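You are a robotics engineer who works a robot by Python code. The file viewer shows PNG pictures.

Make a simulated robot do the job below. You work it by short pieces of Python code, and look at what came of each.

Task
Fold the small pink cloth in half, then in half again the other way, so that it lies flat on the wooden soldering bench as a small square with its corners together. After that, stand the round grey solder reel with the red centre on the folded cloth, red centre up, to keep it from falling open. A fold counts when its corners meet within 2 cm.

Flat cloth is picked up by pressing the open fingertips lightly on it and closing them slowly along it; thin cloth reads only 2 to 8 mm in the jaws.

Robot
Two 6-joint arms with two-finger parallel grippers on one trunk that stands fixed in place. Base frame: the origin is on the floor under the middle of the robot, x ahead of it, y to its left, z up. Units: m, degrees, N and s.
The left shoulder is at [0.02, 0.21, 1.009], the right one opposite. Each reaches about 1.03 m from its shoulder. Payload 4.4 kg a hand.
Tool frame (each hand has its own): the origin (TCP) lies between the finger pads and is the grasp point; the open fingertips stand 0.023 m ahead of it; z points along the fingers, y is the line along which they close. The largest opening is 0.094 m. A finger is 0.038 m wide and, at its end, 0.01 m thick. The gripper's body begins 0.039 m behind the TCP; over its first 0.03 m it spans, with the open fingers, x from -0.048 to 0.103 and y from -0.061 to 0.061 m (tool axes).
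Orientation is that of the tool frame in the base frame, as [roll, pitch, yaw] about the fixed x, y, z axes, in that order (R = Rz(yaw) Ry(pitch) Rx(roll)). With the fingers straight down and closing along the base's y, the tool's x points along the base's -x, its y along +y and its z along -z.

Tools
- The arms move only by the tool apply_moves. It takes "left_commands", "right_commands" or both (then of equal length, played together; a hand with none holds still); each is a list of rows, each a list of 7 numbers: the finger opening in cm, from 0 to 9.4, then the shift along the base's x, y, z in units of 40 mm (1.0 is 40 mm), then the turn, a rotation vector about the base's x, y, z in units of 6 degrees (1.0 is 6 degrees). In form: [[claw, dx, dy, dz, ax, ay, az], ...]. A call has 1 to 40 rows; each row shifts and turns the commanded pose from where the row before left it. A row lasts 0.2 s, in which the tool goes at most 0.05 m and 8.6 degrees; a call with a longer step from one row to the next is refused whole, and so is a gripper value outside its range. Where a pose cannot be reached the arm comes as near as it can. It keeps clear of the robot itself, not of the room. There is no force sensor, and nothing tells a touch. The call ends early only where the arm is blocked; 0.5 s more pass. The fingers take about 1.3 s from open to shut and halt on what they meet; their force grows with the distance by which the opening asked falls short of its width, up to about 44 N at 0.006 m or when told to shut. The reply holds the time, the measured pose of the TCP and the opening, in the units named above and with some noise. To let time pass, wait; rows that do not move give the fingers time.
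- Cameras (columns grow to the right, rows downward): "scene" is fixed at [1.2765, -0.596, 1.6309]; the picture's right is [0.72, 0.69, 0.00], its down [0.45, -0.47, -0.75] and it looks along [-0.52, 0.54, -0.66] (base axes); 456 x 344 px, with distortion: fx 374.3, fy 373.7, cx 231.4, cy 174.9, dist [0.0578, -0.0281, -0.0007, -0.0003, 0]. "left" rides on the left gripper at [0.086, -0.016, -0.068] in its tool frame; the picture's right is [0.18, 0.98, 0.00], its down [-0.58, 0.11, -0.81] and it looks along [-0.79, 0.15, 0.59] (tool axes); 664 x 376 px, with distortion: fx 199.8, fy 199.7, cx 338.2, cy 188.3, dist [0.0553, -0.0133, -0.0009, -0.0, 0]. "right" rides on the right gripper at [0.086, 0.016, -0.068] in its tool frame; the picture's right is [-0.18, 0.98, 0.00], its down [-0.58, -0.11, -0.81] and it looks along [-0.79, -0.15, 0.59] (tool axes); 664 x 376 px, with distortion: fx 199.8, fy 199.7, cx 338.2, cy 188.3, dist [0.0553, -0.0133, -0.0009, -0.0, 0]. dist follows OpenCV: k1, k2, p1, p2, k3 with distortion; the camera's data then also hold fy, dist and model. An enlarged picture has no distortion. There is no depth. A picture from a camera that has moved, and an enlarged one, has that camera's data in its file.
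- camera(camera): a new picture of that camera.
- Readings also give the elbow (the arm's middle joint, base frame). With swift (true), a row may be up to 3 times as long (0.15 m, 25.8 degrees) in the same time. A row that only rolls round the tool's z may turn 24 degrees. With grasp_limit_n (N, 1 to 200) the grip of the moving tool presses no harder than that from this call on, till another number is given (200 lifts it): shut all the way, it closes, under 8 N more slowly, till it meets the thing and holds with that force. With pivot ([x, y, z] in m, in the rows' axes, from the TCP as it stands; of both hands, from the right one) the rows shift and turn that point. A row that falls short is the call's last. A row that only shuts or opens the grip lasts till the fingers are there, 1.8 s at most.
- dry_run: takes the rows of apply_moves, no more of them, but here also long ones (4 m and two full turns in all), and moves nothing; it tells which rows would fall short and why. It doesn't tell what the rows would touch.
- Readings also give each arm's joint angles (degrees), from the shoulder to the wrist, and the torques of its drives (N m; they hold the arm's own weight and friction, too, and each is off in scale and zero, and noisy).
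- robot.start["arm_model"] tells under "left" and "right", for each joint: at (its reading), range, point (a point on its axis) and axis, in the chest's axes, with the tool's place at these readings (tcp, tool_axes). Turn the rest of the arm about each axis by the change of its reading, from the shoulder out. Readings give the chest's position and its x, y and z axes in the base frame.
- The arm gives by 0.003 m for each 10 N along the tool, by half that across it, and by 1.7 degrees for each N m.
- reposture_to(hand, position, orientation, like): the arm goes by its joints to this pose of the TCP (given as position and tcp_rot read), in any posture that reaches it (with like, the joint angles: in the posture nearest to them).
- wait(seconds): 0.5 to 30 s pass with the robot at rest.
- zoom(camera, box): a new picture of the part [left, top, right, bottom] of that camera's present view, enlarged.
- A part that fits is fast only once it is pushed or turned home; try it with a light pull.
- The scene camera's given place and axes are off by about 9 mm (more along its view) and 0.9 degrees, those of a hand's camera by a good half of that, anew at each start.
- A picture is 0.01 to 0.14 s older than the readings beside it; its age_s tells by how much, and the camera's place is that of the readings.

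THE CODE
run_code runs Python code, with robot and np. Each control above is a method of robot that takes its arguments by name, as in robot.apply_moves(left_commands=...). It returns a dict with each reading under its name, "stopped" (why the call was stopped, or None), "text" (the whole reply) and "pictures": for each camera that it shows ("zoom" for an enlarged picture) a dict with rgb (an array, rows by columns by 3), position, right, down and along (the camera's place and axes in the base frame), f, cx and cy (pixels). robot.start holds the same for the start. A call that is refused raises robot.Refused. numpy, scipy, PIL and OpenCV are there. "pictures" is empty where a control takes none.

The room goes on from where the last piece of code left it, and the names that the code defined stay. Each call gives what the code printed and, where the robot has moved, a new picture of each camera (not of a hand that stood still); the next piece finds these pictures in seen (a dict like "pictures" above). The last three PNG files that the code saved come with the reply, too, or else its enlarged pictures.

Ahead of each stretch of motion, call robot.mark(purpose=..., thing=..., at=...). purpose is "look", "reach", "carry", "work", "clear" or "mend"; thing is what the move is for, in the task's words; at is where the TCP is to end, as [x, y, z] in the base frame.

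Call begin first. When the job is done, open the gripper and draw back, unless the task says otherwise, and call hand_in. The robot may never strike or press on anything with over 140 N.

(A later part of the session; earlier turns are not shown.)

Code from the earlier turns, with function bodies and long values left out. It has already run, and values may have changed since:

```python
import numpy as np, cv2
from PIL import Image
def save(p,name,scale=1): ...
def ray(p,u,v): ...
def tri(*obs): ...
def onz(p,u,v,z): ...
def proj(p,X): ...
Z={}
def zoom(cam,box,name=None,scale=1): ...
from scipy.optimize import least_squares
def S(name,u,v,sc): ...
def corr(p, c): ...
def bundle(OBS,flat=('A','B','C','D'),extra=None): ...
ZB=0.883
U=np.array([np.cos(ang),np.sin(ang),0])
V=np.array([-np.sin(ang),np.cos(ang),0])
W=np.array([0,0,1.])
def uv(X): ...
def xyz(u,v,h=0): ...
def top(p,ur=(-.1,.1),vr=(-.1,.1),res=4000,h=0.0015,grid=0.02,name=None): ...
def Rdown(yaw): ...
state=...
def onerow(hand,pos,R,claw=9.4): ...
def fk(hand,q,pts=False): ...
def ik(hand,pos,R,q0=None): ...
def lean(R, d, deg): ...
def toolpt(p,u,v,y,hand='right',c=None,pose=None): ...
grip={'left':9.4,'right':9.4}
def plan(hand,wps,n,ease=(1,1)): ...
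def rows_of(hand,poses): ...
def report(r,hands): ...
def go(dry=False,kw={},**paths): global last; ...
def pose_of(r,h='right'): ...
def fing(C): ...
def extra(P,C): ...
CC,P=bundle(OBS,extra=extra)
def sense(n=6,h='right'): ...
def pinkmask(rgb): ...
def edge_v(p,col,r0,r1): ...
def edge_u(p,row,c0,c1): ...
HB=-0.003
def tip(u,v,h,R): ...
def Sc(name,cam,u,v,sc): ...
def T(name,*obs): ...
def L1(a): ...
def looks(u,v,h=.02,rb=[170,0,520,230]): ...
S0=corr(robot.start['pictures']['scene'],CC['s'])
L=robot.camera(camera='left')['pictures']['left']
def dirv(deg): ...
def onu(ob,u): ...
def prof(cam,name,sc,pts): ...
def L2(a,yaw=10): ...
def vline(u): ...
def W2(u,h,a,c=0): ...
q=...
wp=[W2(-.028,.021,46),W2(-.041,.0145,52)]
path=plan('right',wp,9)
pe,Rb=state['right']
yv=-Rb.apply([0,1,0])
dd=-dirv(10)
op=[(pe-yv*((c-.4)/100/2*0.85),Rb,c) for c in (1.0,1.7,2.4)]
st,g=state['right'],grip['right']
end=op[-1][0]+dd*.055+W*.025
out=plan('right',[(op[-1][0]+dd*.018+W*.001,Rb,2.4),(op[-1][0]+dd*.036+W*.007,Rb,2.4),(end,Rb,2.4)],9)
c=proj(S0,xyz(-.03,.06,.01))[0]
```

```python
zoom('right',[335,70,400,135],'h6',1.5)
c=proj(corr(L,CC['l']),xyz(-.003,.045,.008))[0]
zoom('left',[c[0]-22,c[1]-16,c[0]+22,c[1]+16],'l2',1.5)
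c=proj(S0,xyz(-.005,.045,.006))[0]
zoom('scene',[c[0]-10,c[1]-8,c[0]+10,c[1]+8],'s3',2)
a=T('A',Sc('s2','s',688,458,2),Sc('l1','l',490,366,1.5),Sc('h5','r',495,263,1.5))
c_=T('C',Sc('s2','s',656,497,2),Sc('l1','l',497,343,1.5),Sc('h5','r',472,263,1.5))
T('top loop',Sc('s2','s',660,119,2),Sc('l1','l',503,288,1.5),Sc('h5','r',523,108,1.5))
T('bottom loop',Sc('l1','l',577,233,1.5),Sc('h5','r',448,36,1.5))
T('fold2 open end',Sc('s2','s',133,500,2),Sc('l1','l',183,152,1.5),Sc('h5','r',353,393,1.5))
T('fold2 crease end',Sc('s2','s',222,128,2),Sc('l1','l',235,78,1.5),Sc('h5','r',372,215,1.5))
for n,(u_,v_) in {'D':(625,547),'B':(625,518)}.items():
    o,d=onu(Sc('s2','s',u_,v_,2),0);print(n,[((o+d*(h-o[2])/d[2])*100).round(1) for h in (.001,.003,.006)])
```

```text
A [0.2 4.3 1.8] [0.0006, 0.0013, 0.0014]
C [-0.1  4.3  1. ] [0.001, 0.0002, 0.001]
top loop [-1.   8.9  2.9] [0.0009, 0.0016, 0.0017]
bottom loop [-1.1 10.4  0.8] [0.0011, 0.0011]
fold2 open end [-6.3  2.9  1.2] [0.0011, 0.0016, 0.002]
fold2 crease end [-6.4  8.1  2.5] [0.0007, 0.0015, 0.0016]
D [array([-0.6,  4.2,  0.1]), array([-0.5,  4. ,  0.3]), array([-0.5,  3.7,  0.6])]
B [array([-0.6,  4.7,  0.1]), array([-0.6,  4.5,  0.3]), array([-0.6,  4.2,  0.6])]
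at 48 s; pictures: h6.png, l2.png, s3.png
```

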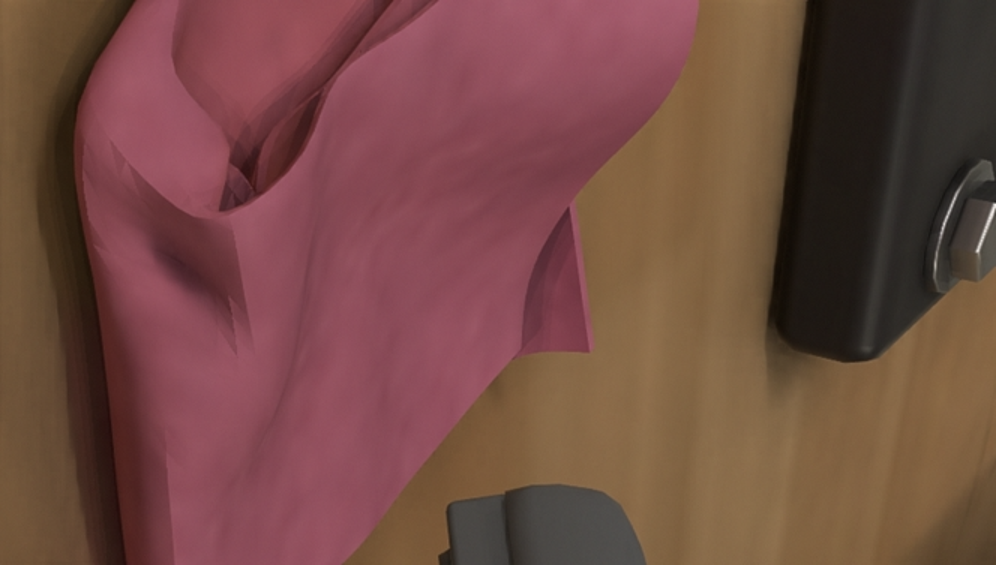

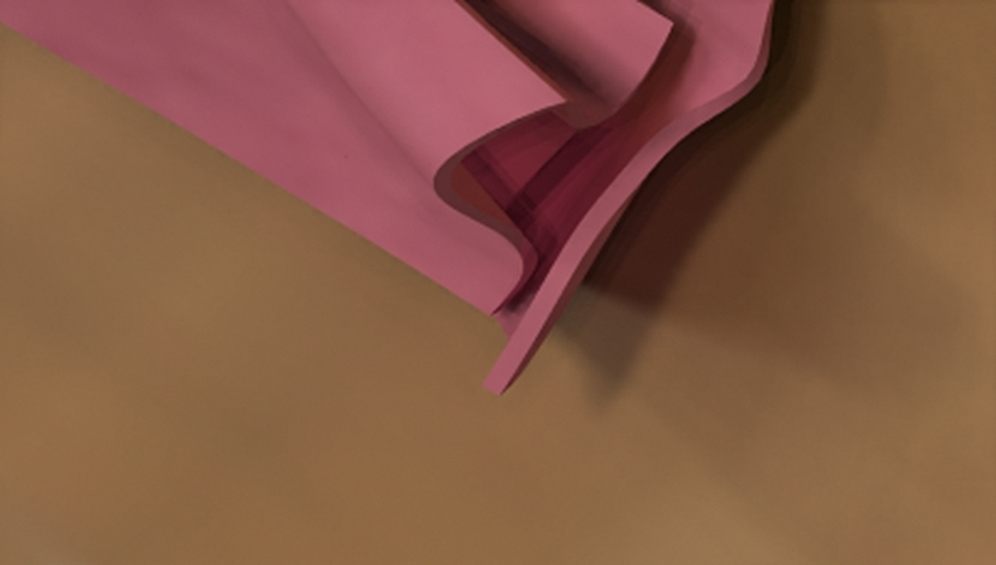

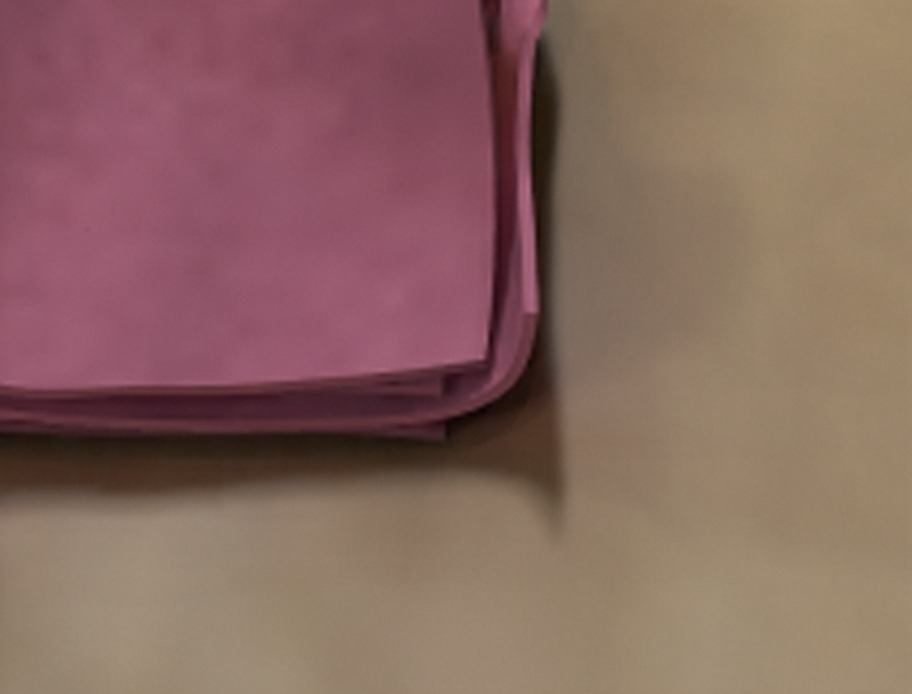

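```python
def E(e1,e2): x=e1*dirv(10)+e2*dirv(100);return float(x@U),float(x@V)
R3=L2(0)
def W3(e1,e2,h,a,c): return (tip(*E(e1,e2),h,L2(a)),L2(a),c)
print(np.array([ (state['right'][0]+state['right'][1].apply([0,0,.023])-xyz(0,0,HB))@d for d in (dirv(10),dirv(100),W)]))
p1=plan('right',[W3(-.052,.076,.055,30,3.0),W3(-.0235,.081,.036,0,3.7)],13,ease=(1,0))
st,g=state['right'],grip['right'];state['right']=p1[-1][:2];grip['right']=3.7
p2_=plan('right',[W3(-.0235,.084,.02,0,3.7),W3(-.0235,.087,.003,0,3.7)],6,ease=(0,1))
state['right'],grip['right']=st,g
path=p1+p2_
q=np.array(last['right_joint angles'])
for p_,R_,c_ in path:
    q,e=ik('right',p_,R_,q);print(q.round(0),round(e,2),(uv(p_+R_.apply([0,0,.023]))-[0,0,HB]).round(3),'low tip',round(uv(p_+R_.apply([0,-c_/200-.011,.023]))[2]-HB,3))
go(dry=True,right=path)
```

```text
[-0.0784  0.0737  0.0462]
[ -6.  42.   0.  95.  71.  13. -19.] 0.0 [-0.089  0.059  0.047] low tip 0.029
[-8. 42.  0. 95. 58. 11. -5.] 0.0 [-0.086  0.06   0.049] low tip 0.031
[-11.  42.   0.  96.  37.  10.  19.] 0.0 [-0.082  0.061  0.051] low tip 0.034
[-14.  42.   0.  98.  12.  10.  45.] 0.0 [-0.076  0.062  0.054] low tip 0.037
[-15.  43.   0.  98.  -5.  12.  62.] 0.0 [-0.071  0.064  0.055] low tip 0.04
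[-16.  44.   0.  97. -13.  17.  71.] 0.0 [-0.067  0.065  0.055] low tip 0.042
[-17.  45.   0.  94. -16.  23.  75.] 0.0 [-0.062  0.067  0.054] low tip 0.042
[-18.  46.   0.  91. -18.  29.  77.] 0.0 [-0.057  0.068  0.053] low tip 0.043
[-18.  48.   0.  87. -19.  35.  78.] 0.0 [-0.053  0.07   0.051] low tip 0.042
[-19.  50.   0.  84. -20.  42.  79.] 0.0 [-0.049  0.071  0.048] low tip 0.042
[-20.  52.   0.  80. -21.  48.  80.] 0.0 [-0.045  0.073  0.045] low tip 0.041
[-20.  55.   0.  75. -21.  54.  80.] 0.0 [-0.041  0.074  0.041] low tip 0.039
[-21.  58.   0.  71. -22.  61.  80.] 0.0 [-0.037  0.076  0.036] low tip 0.036
[-20.  58.   0.  71. -22.  60.  81.] 0.0 [-0.037  0.077  0.029] low tip 0.029
[-20.  58.   0.  72. -22.  59.  81.] 0.0 [-0.038  0.078  0.023] low tip 0.023
[-20.  58.   0.  72. -22.  59.  81.] 0.0 [-0.038  0.079  0.016] low tip 0.016
[-20.  59.   0.  73. -22.  58.  81.] 0.0 [-0.038  0.081  0.009] low tip 0.009
[-20.  59.   0.  73. -22.  57.  82.] 0.0 [-0.038  0.081  0.005] low tip 0.005
[-20.  59.   0.  73. -23.  57.  82.] 0.0 [-0.038  0.082  0.003] low tip 0.003
right_commands 19 max step 0.007716736021159343 4.658374571208439
every row is in reach
at 48 s; pictures: scene
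```

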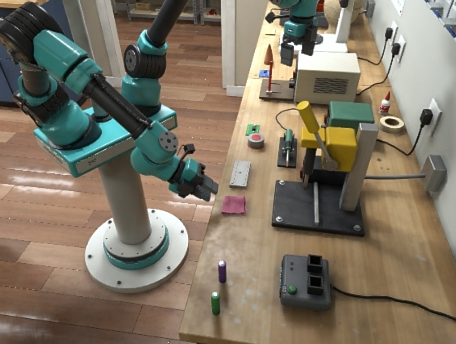

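```python
p1=plan('right',[W3(-.052,.076,.055,30,3.0),W3(-.0235,.081,.036,0,3.7)],15,ease=(1,0))
path=p1+p2_
robot.mark(purpose='work',thing='small pink cloth',at=path[-1][0].tolist())
r=go(right=path)
looks(-.03,.07,.01,rb=[220,60,470,230])
c=proj(S0,xyz(-.03,.06,.01))[0]
zoom('scene',[c[0]-20,c[1]-15,c[0]+20,c[1]+15],'s2',2)
```

```text
right uvh [-0.0399  0.0816  0.0255] err mm [-1.4 -0.9  2.5] rot err [-0.01 -0.14  0.1 ] w 0.0376 
  q [-20.1, 58.6, 0.0, 73.6, -22.6, 57.0, 81.6] tq [-10.63, -33.42, -0.54, -8.56, -0.57, 0.01, 0.05]
clock 52.7 stopped None
at 53 s; pictures: scene, right, l1.png, h5.png, s2.png
```

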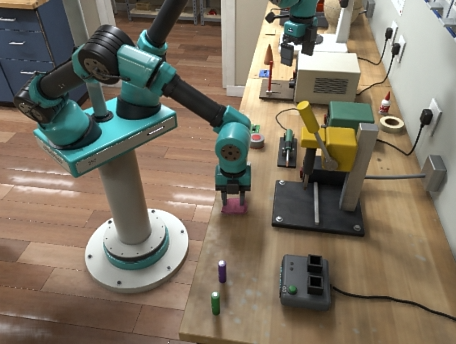

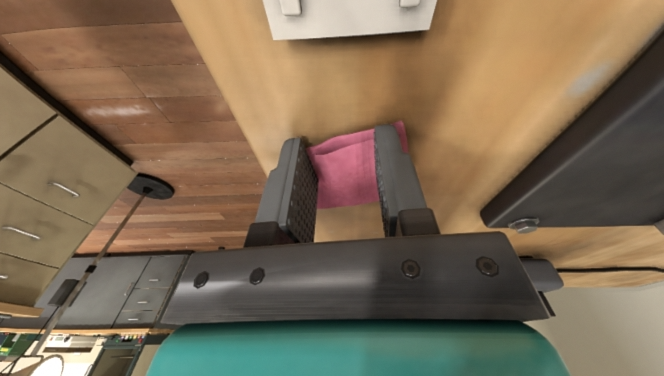

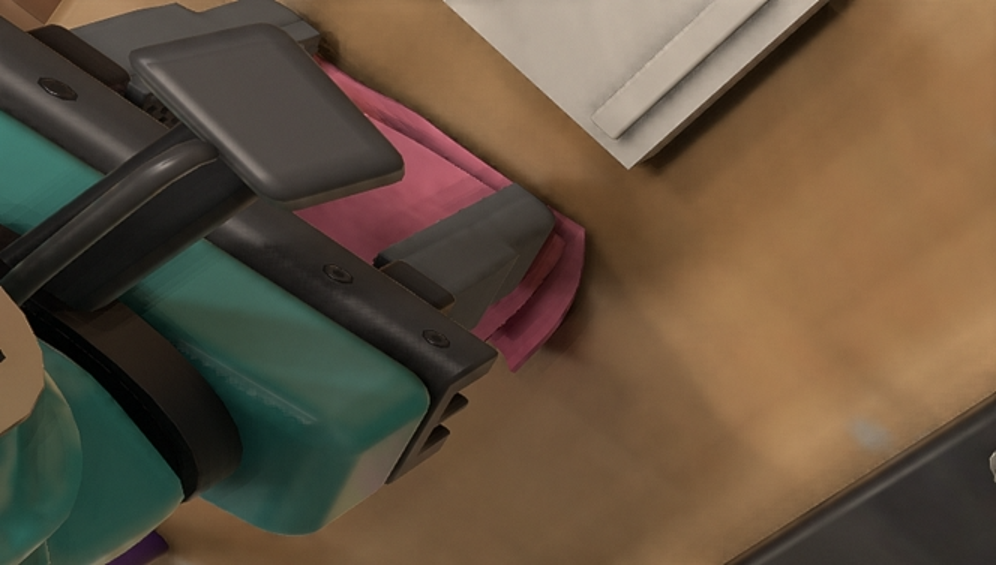

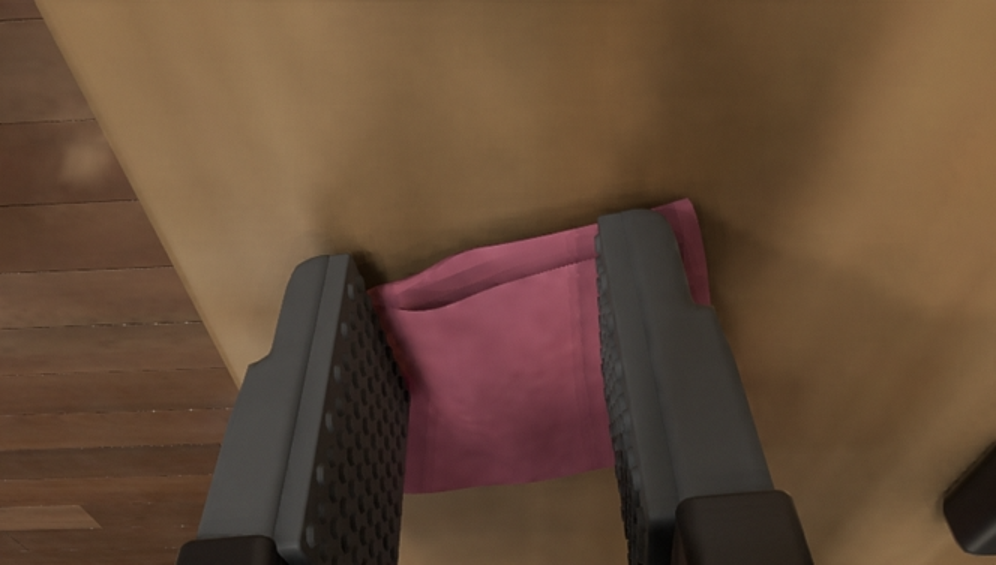

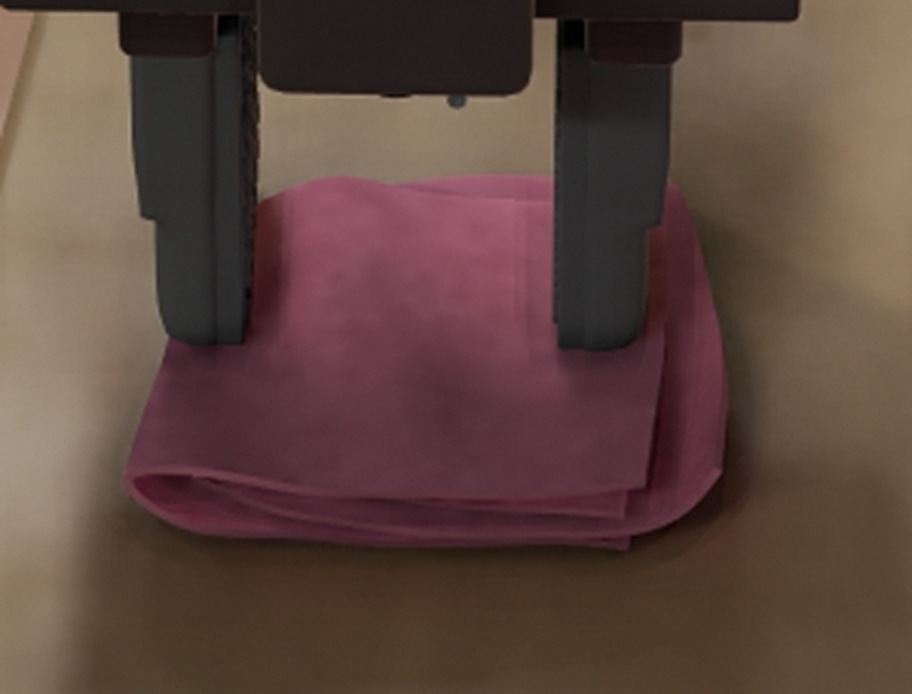

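```python
zoom('scene',[240,124,272,152],'reel',2)
Rp=corr(Z['reel'],CC['s'])
im=Image.open('reel.png');print(im.size)
```

```text
(912, 694)
at 53 s; pictures: reel.png
```

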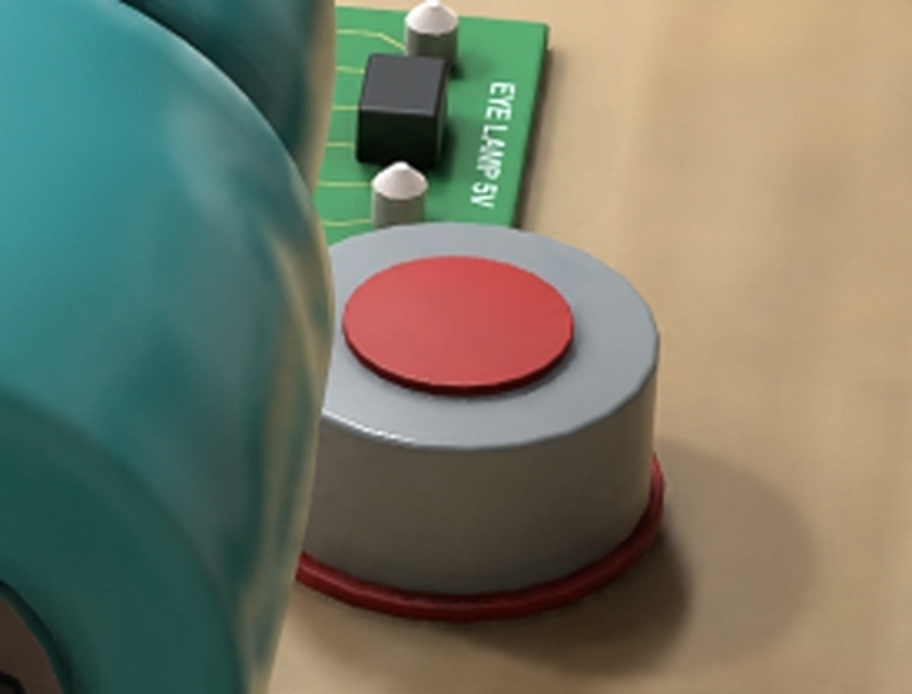

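```python
base=[(296,582),(350,607),(455,621),(560,604),(630,565),(664,510)]
topr=[(330,246),(400,226),(470,222),(560,239),(630,280),(659,335),(640,385),(570,432),(470,448),(380,439),(325,417)]
def fitcirc(pts,h):
    X=np.array([uv(onz(*Sc('reel','s',a,b,2),ZB+HB+h))[:2] for a,b in pts])
    s=least_squares(lambda x:np.linalg.norm(X-x[:2],axis=1)-x[2],[*X.mean(0),.028]);return s.x,np.abs(s.fun).max()
print(fitcirc(base,0))
for h in (.028,.03,.032,.034): print(h,fitcirc(topr,h))
print('pcb',uv(onz(*Sc('reel','s',548,25,2),ZB+HB+.003)),'led',uv(onz(*Sc('reel','s',400,165,2),ZB+HB+.015)))
```

```text
(array([-0.0223,  0.3863,  0.0308]), np.float64(0.000263660202631473))
0.028 (array([-0.0212,  0.3847,  0.0278]), np.float64(0.00031502978712195234))
0.03 (array([-0.0209,  0.3818,  0.0277]), np.float64(0.00031416177261316125))
0.032 (array([-0.0205,  0.3788,  0.0276]), np.float64(0.00031329375807344004))
0.034 (array([-0.0201,  0.3759,  0.0276]), np.float64(0.0003124257435656967))
pcb [-0.0248  0.505   0.    ] led [-0.0383  0.4448  0.012 ]
at 53 s; pictures: none, as the robot has not moved
```

```python
RL=Rdown(0)
Rr=Rdown(10)
rt=xyz(-.18,-.07,.14)
pr=plan('right',[W3(-.0235,.087,.022,0,3.7),(tip(-.05,.072,.06,Rdown(-43)),Rdown(-43),3.7),(rt,Rr,3.7)],16)
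lt=tip(-.0215,.385,.055,RL)
pl=plan('left',[(tip(-.02,.39,.13,RL),RL,8.4),(lt,RL,8.0)],16)
print([ (uv(p_+R_.apply([0,0,.023]))-[0,0,HB]).round(3).tolist() for p_,R_,c_ in pr[:6]])
go(dry=True,right=pr,left=pl)
robot.mark(purpose='reach',thing='round grey solder reel with the red centre',at=lt.tolist())
r=go(right=pr,left=pl)
c=proj(S0,xyz(-.03,.06,.01))[0]
zoom('scene',[c[0]-20,c[1]-15,c[0]+20,c[1]+15],'s2',2)
c=proj(corr(seen['right'],CC['r']),xyz(-.03,.065,.005))[0];print(c)
zoom('right',[c[0]-50,c[1]-35,c[0]+50,c[1]+35],'h5',1.5)
zoom('left',[220,0,460,200],'l1',1.5)
```

```text
[[-0.038, 0.082, 0.007], [-0.038, 0.082, 0.019], [-0.041, 0.08, 0.039], [-0.049, 0.073, 0.059], [-0.057, 0.065, 0.069], [-0.066, 0.057, 0.078]]
right_commands 16 max step 0.02387574854892067 6.357877309244864
left_commands 16 max step 0.02356732360666345 0.0
every row is in reach
right uvh [-0.1824 -0.0693  0.1398] err mm [-2.4 -0.7 -0.2] rot err [-0.02  0.1  -0.2 ] w 0.0376 
  q [-8.9, 39.6, 0.0, 83.6, -22.5, 62.0, 10.5] tq [-10.85, -32.7, -0.38, -9.21, -1.06, 0.06, 0.01]
left uvh [-0.0228  0.3855  0.0758] err mm [-1.3 -0.3  0.8] rot err [-0.  -0.2  0. ] w 0.0802 
  q [-8.2, 31.9, 0.0, 110.6, -29.0, 44.1, 30.5] tq [-5.26, -25.24, -3.22, -8.39, -0.9, 0.41, -0.09]
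clock 56.2 stopped None
[356.2905 176.5851]
at 56 s; pictures: scene, right, left, s2.png, h5.png, l1.png
```

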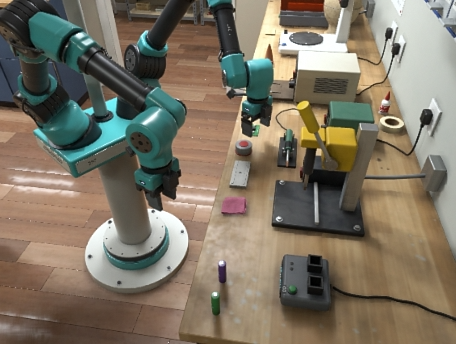

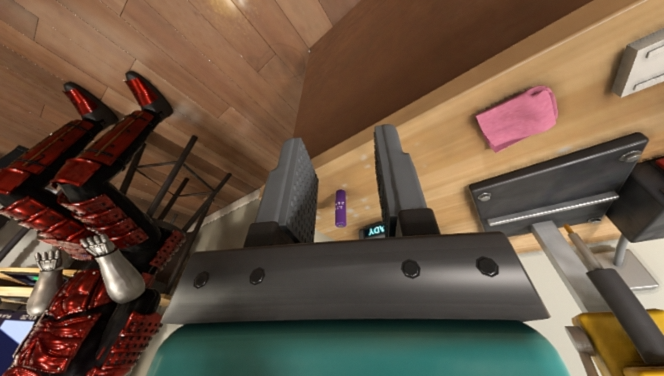

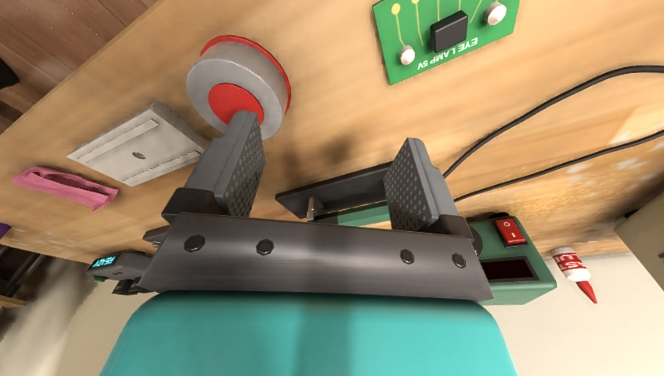

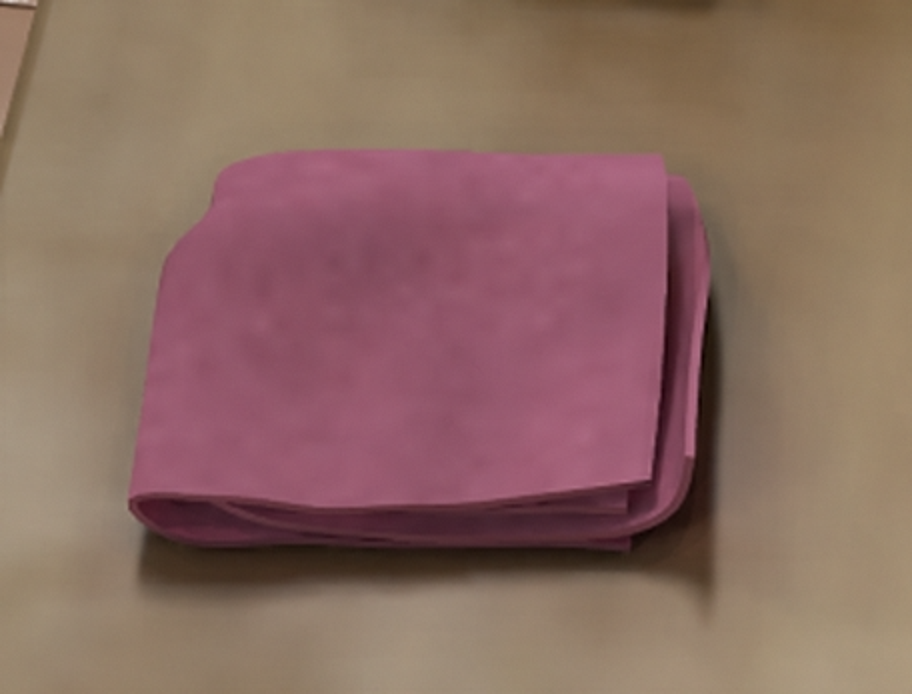

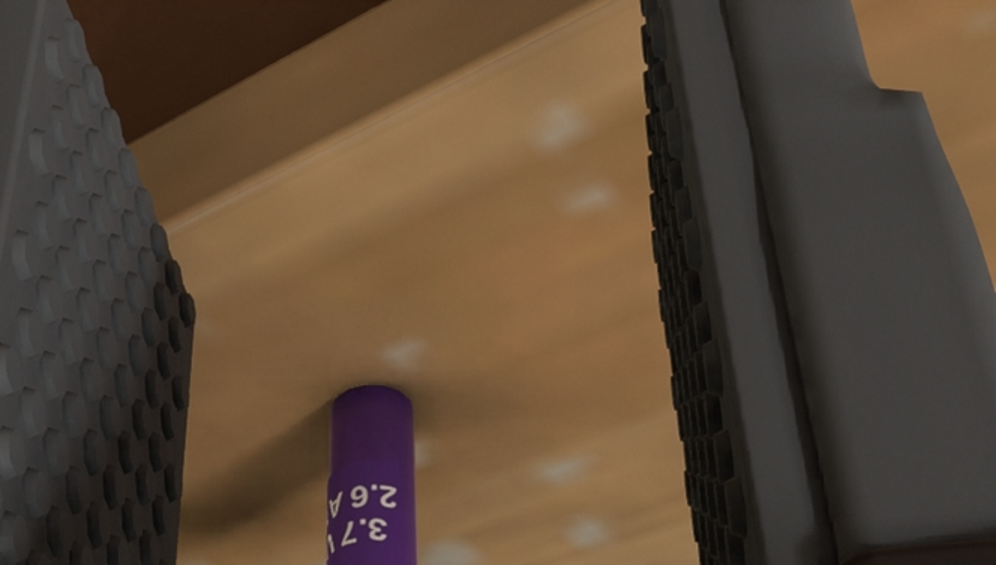

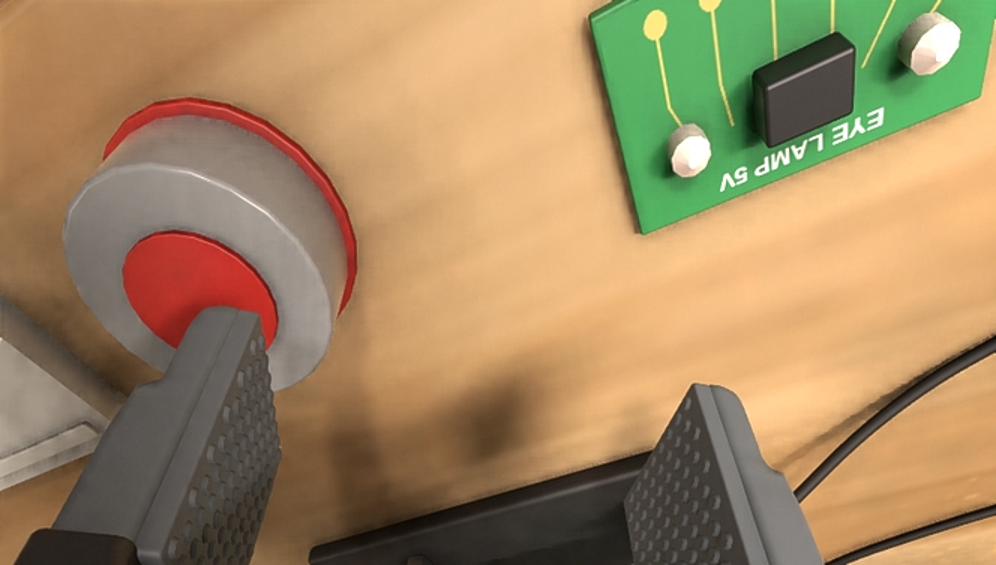

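```python
zoom('scene',[226,132,262,163],'reel',2)
zoom('left',[170,20,310,150],'l1',1.5)
Rc=robot.camera(camera='right')['pictures']['right']
c=proj(corr(Rc,CC['r']),xyz(-.03,.065,.005))[0];print(c)
zoom('right',[c[0]-55,c[1]-40,c[0]+55,c[1]+40],'h5',1.5)
```

```text
[516.6586 119.3958]
at 56 s; pictures: reel.png, l1.png, h5.png
```

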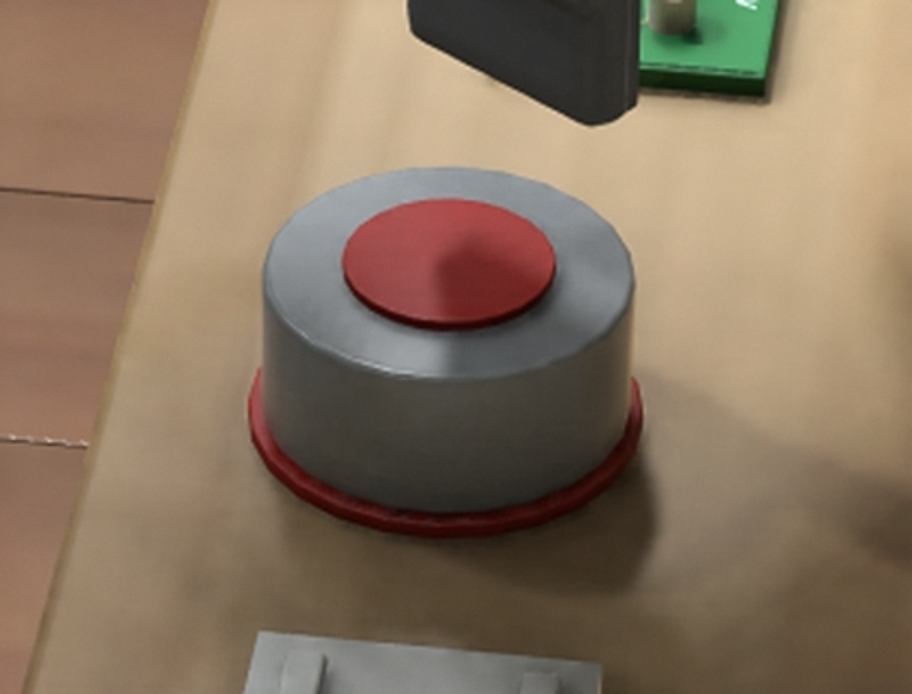

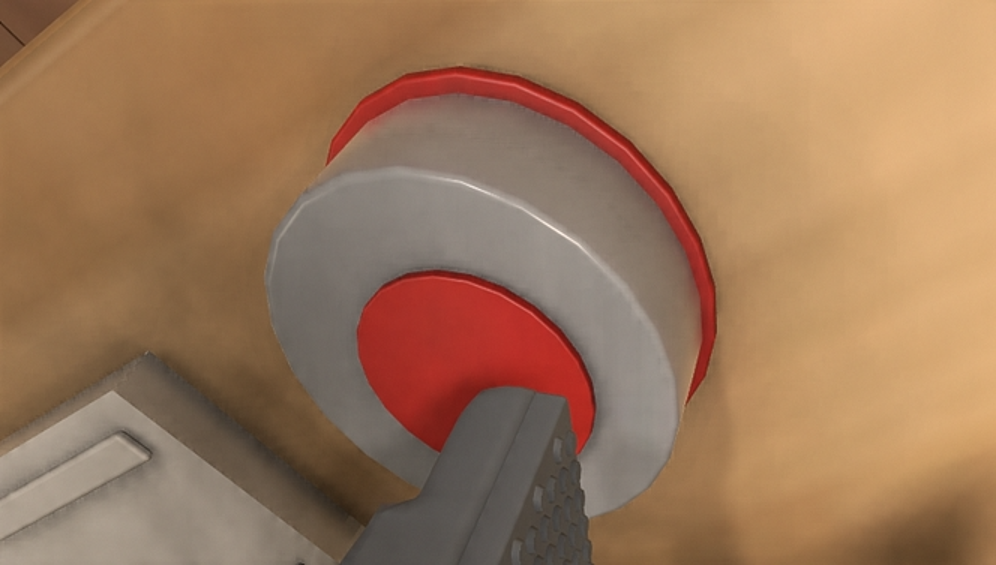

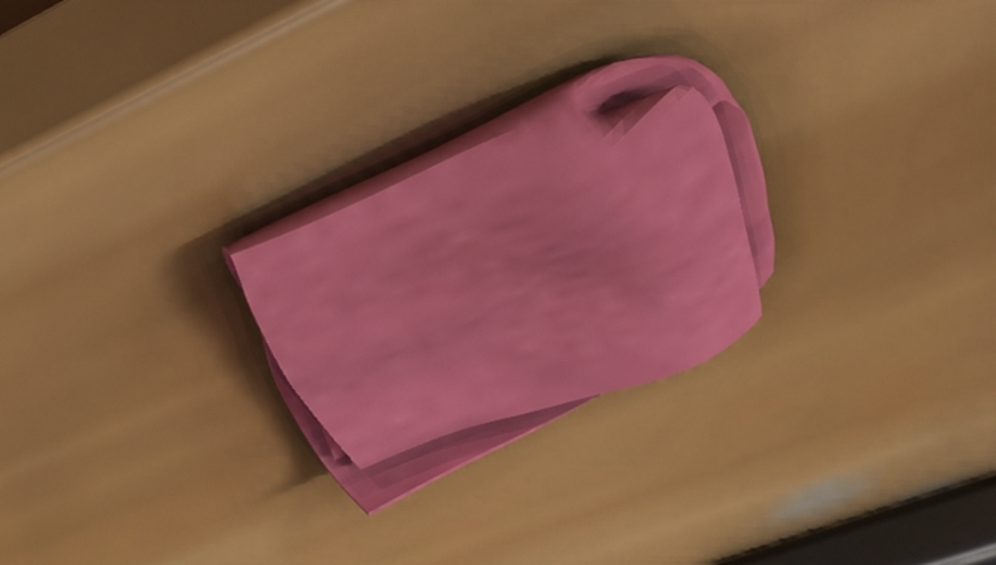

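```python
def fitc(name,cam,sc,pts,h):
    X=np.array([uv(onz(*Sc(name,cam,a,b,sc),ZB+HB+h))[:2] for a,b in pts])
    s=least_squares(lambda x:np.linalg.norm(X-x[:2],axis=1)-x[2],[*X.mean(0),.028]);return s.x.round(4),round(np.abs(s.fun).max(),4)
sb=[(254,440),(300,497),(370,527),(450,537),(540,523),(610,483),(641,430)]
stp=[(263,272),(285,222),(350,181),(450,167),(550,187),(615,230),(634,282),(600,338),(530,371),(440,379),(350,360),(290,322)]
lb=[(332,140),(362,98),(410,73),(465,66),(520,76),(575,101),(630,143),(672,190),(703,245),(716,295),(712,355)]
ltp=[(266,275),(275,237),(303,195),(345,172),(400,168),(460,181),(520,208),(578,247),(625,290),(660,345),(677,400),(672,452),(650,487),(615,510),(380,468),(320,405),(283,345)]
print('scene base',fitc('reel','s',2,sb,0),'left base',fitc('l1','l',1.5,lb,0))
for h in (.026,.028,.03,.032): print(h,fitc('reel','s',2,stp,h),fitc('l1','l',1.5,ltp,h))
print('plate',uv(onz(*Sc('reel','s',259,632,2),ZB+HB+.012)),uv(onz(*Sc('reel','s',601,663,2),ZB+HB+.012)),uv(onz(*Sc('l1','l',113,391,1.5),ZB+HB+.012)))
T('plate corner',Sc('reel','s',259,632,2),Sc('l1','l',113,391,1.5))
T('A',Sc('s2','s',690,457,2),Sc('h5','r',370,514,1.5))
T('C',Sc('s2','s',650,481,2),Sc('h5','r',361,468,1.5))
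T('B',Sc('s2','s',626,512,2),Sc('h5','r',341,465,1.5))
T('D',Sc('s2','s',629,549,2),Sc('h5','r',322,460,1.5))
T('top loop',Sc('s2','s',663,157,2),Sc('h5','r',760,315,1.5))
T('fold2 open',Sc('s2','s',131,498,2),Sc('h5','r',228,250,1.5))
T('fold2 crease',Sc('s2','s',225,172,2),Sc('h5','r',685,88,1.5))
```

```text
scene base (array([-0.0562,  0.3383,  0.0297]), np.float64(0.0002)) left base (array([-0.0553,  0.3272,  0.0306]), np.float64(0.0001))
0.026 (array([-0.0564,  0.3403,  0.0277]), np.float64(0.0004)) (array([-0.0547,  0.3263,  0.0284]), np.float64(0.0007))
0.028 (array([-0.0559,  0.3375,  0.0276]), np.float64(0.0004)) (array([-0.0555,  0.3278,  0.0279]), np.float64(0.0006))
0.03 (array([-0.0555,  0.3347,  0.0275]), np.float64(0.0004)) (array([-0.0563,  0.3292,  0.0275]), np.float64(0.0006))
0.032 (array([-0.055 ,  0.3319,  0.0275]), np.float64(0.0004)) (array([-0.0571,  0.3307,  0.027 ]), np.float64(0.0006))
plate [-0.0709  0.2655  0.009 ] [-0.021   0.2679  0.009 ] [-0.0705  0.255   0.009 ]
plate corner [-7.1 26.   1.6] [0.0008, 0.0008]
A [0.2 4.2 1.9] [0.0003, 0.0003]
C [-0.3  4.3  1.2] [0.0002, 0.0002]
B [-0.5  4.   1.1] [0.0011, 0.0011]
D [-0.4  3.8  0.7] [0.0015, 0.0015]
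top loop [-1.   9.5  1.6] [0.0, 0.0]
fold2 open [-6.4  2.8  1.1] [0.0003, 0.0003]
fold2 crease [-6.4  8.1  1.7] [0.0002, 0.0002]
at 56 s; pictures: none, as the robot has not moved
```

```python
ru,rv=-.0553,.3308
gt=tip(ru,rv,.011,RL)
pl=plan('left',[(tip(ru+.004,rv+.006,.050,RL),RL,8.0),(tip(ru,rv,.034,RL),RL,8.0),(gt,RL,8.0)],10)
print([ (uv(p_+R_.apply([0,0,.023]))-[0,0,HB]).round(3).tolist() for p_,R_,c_ in pl])
robot.mark(purpose='reach',thing='round grey solder reel with the red centre',at=gt.tolist())
r=go(left=pl)
zoom('scene',[222,122,266,163],'reel',2)
zoom('left',[200,50,480,250],'l1',1.5)
```

```text
[[-0.023, 0.382, 0.055], [-0.028, 0.374, 0.055], [-0.035, 0.362, 0.054], [-0.043, 0.35, 0.053], [-0.049, 0.341, 0.051], [-0.053, 0.334, 0.047], [-0.055, 0.331, 0.032], [-0.055, 0.331, 0.021], [-0.055, 0.331, 0.013], [-0.055, 0.331, 0.011]]
left uvh [-0.0559  0.3299  0.031 ] err mm [-0.  -1.1 -0. ] rot err [-0.  -0.2  0. ] w 0.0802 
  q [-12.5, 37.7, 0.0, 112.3, -32.1, 38.9, 39.4] tq [-5.69, -25.7, -2.97, -7.34, -0.83, 0.32, -0.1]
clock 58.5 stopped None
at 59 s; pictures: scene, left, reel.png, l1.png
```

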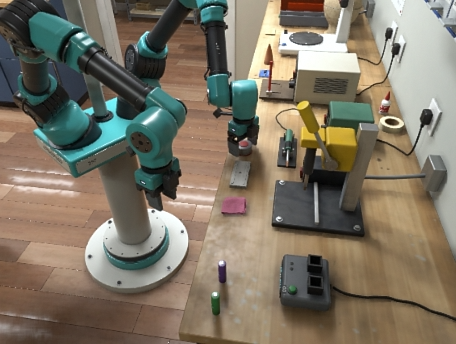

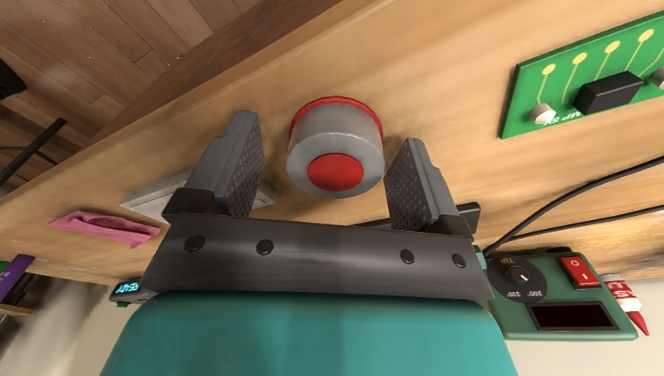

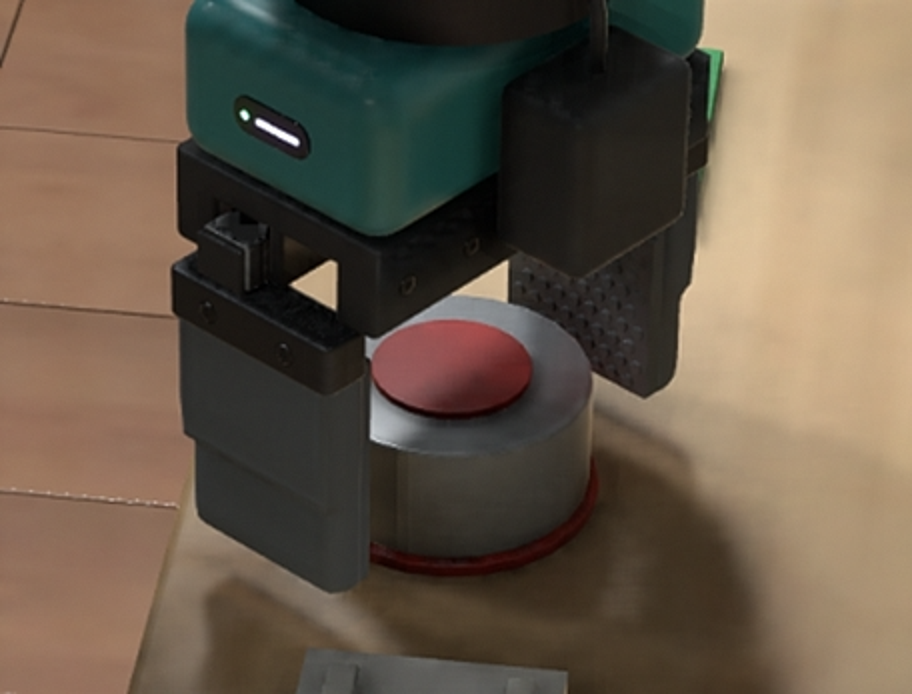

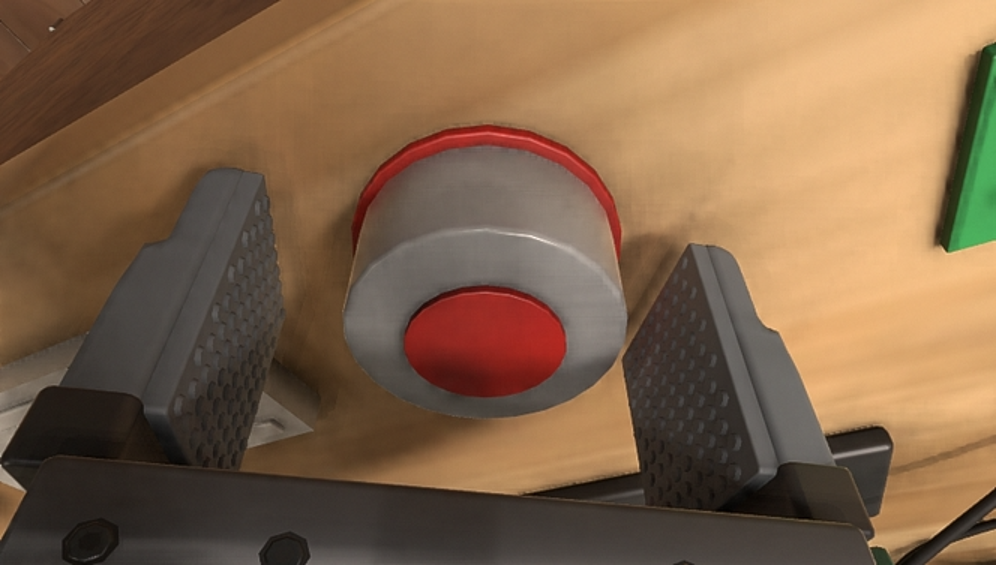

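```python
robot.mark(purpose='reach',thing='round grey solder reel with the red centre',at=gt.tolist())
r=go(left=[(gt,RL,0)],kw=dict(grasp_limit_n=20))
assert 0.05<r['left_width']<0.06
pu,pv=E(-.026,.068);print(pu,pv)
ht=tip(pu,pv,.011+.026,RL)
pl=plan('left',[(tip(ru,rv-.004,.04,RL),RL,0),(tip(-.05,.27,.068,RL),RL,0),(tip(-.04,.12,.066,RL),RL,0),(ht,RL,0)],15)
print([ (uv(p_+R_.apply([0,0,.023]))-[0,0,HB]).round(3).tolist() for p_,R_,c_ in pl])
go(dry=True,left=pl)
robot.mark(purpose='carry',thing='round grey solder reel with the red centre',at=tip(pu,pv,.017,RL).tolist())
r=go(left=pl)
c=proj(S0,xyz(-.035,.06,.025))[0]
zoom('scene',[c[0]-24,c[1]-18,c[0]+24,c[1]+18],'s2',2)
c=proj(corr(Rc,CC['r']),xyz(-.035,.065,.02))[0]
zoom('right',[c[0]-75,c[1]-55,c[0]+75,c[1]+55],'h5',1.5)
zoom('left',[230,30,450,220],'l1',1.5)
```

```text
left uvh [-0.0558  0.3301  0.0311] err mm [-0.  -0.9  0.1] rot err [-0.  -0.2  0. ] w 0.0577 
  q [-12.5, 37.7, 0.0, 112.3, -32.2, 38.9, 39.4] tq [-5.66, -25.59, -3.19, -8.02, -0.68, 0.4, -0.29]
clock 60.2 stopped None
-0.03741307765966867 0.06245207458548997
[[-0.055, 0.331, 0.016], [-0.055, 0.329, 0.03], [-0.055, 0.323, 0.046], [-0.053, 0.301, 0.061], [-0.05, 0.273, 0.068], [-0.048, 0.248, 0.068], [-0.046, 0.223, 0.068], [-0.045, 0.196, 0.068], [-0.043, 0.17, 0.067], [-0.041, 0.144, 0.067], [-0.04, 0.12, 0.066], [-0.039, 0.096, 0.059], [-0.038, 0.077, 0.047], [-0.038, 0.066, 0.04], [-0.037, 0.062, 0.037]]
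left_commands 15 max step 0.02895217005629857 0.0
every row is in reach
left uvh [-0.0398  0.0613  0.0565] err mm [-1.4 -2.2 -0.5] rot err [ 0.  -0.1  0.1] w 0.0573 
  q [-25.8, 63.7, 0.0, 61.0, -19.8, 65.7, 35.7] tq [-8.91, -37.85, -2.8, -11.07, -1.36, 0.23, -0.13]
clock 63.6 stopped None
at 64 s; pictures: scene, left, s2.png, h5.png, l1.png
```

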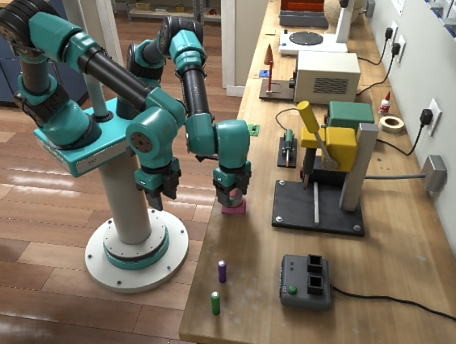

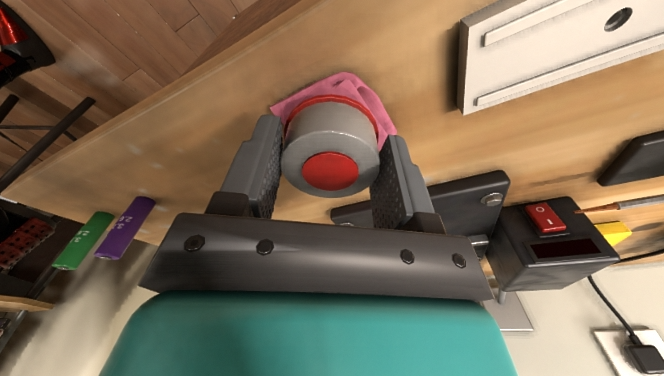

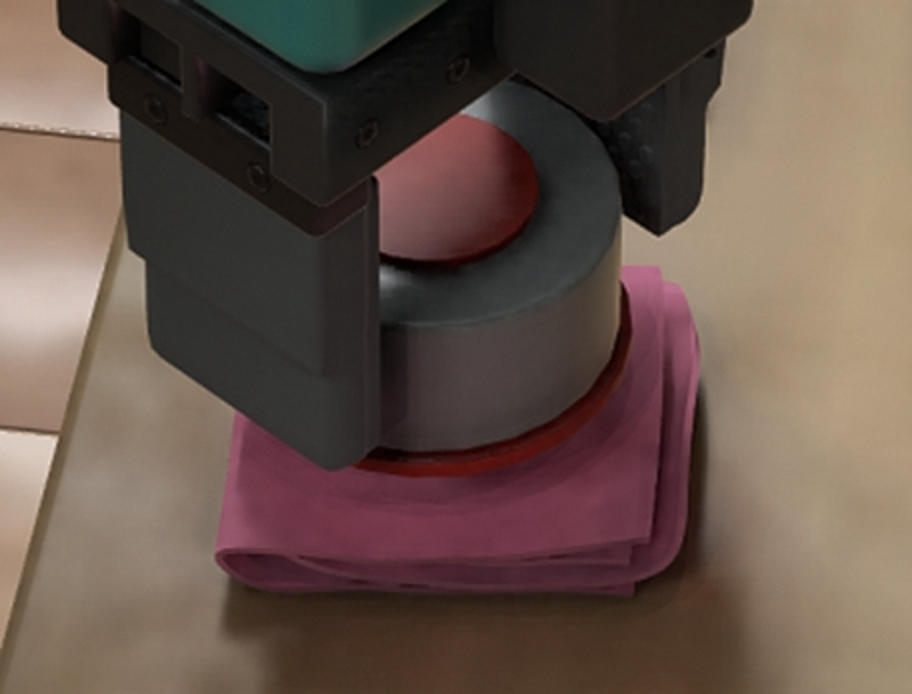

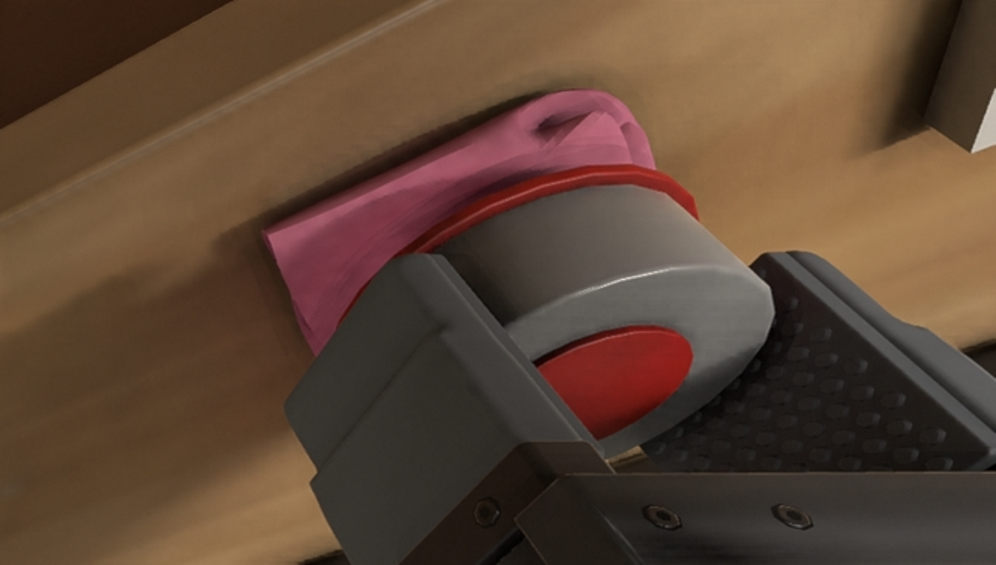

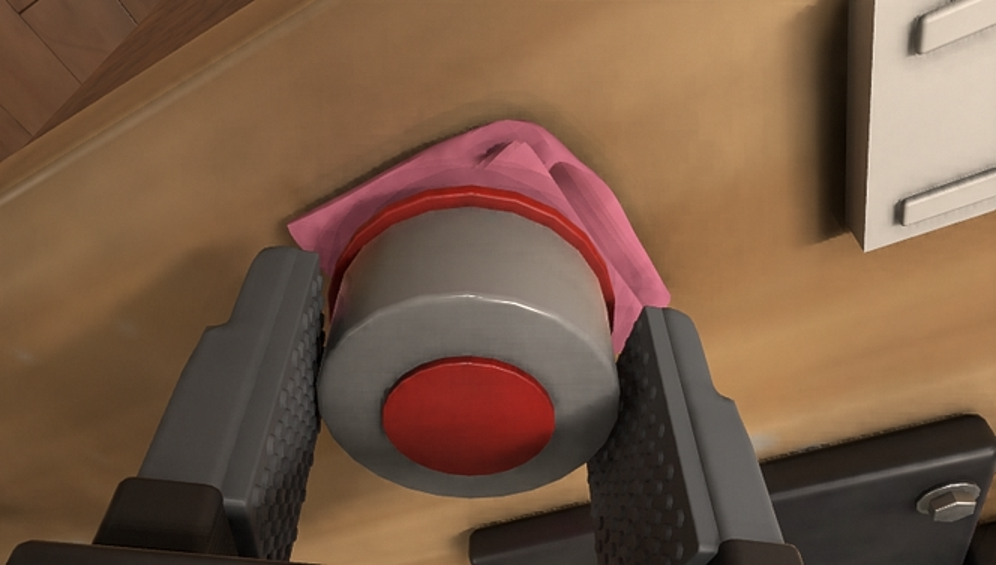

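```python
sb=[(355,468),(420,477),(490,470),(560,441),(610,390),(631,335)]
rb=[(400,254),(470,207),(520,182),(570,168),(625,164),(665,172),(692,195)]
lb=[(333,275),(365,225),(420,193),(470,186),(520,195),(575,225),(607,270)]
for h in (.024,.026,.028,.030,.032): print(h,fitc('s2','s',2,sb,h),fitc('h5','r',1.5,rb,h),fitc('l1','l',1.5,lb,h))
print('target',pu,pv)
```

```text
0.024 (array([-0.0411,  0.0665,  0.0304]), np.float64(0.0004)) (array([-0.0319,  0.0642,  0.0302]), np.float64(0.0004)) (array([-0.036 ,  0.0567,  0.0307]), np.float64(0.0002))
0.026 (array([-0.0407,  0.0645,  0.0303]), np.float64(0.0004)) (array([-0.0343,  0.0632,  0.0299]), np.float64(0.0004)) (array([-0.0375,  0.0574,  0.0301]), np.float64(0.0002))
0.028 (array([-0.0403,  0.0624,  0.0303]), np.float64(0.0004)) (array([-0.0368,  0.0622,  0.0296]), np.float64(0.0004)) (array([-0.0391,  0.0581,  0.0295]), np.float64(0.0002))
0.03 (array([-0.0399,  0.0604,  0.0302]), np.float64(0.0004)) (array([-0.0392,  0.0612,  0.0292]), np.float64(0.0004)) (array([-0.0406,  0.0588,  0.029 ]), np.float64(0.0002))
0.032 (array([-0.0395,  0.0584,  0.0301]), np.float64(0.0004)) (array([-0.0417,  0.0602,  0.0289]), np.float64(0.0004)) (array([-0.0421,  0.0595,  0.0284]), np.float64(0.0002))
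target -0.03741307765966867 0.06245207458548997
at 64 s; pictures: none, as the robot has not moved
```

```python
pt=tip(pu+.002,pv+.002,.016,RL)
pl=plan('left',[(tip(pu+.002,pv+.002,.027,RL),RL,0),(pt,RL,0)],6)
robot.mark(purpose='carry',thing='round grey solder reel with the red centre',at=pt.tolist())
r=go(left=pl)
c=proj(S0,xyz(-.035,.06,.015))[0]
zoom('scene',[c[0]-24,c[1]-18,c[0]+24,c[1]+18],'s2',2)
c=proj(corr(Rc,CC['r']),xyz(-.035,.065,.015))[0]
zoom('right',[c[0]-75,c[1]-55,c[0]+75,c[1]+55],'h5',1.5)
zoom('left',[230,30,450,220],'l1',1.5)
```

```text
left uvh [-0.035   0.065   0.0367] err mm [0.  0.7 0.7] rot err [ 0.  -0.1  0.2] w 0.0573 
  q [-25.0, 64.5, 0.0, 62.1, -20.3, 63.7, 35.8] tq [-8.07, -35.69, -3.14, -10.2, -1.02, 0.44, -0.1]
clock 65.2 stopped None
at 65 s; pictures: scene, left, s2.png, h5.png, l1.png
```

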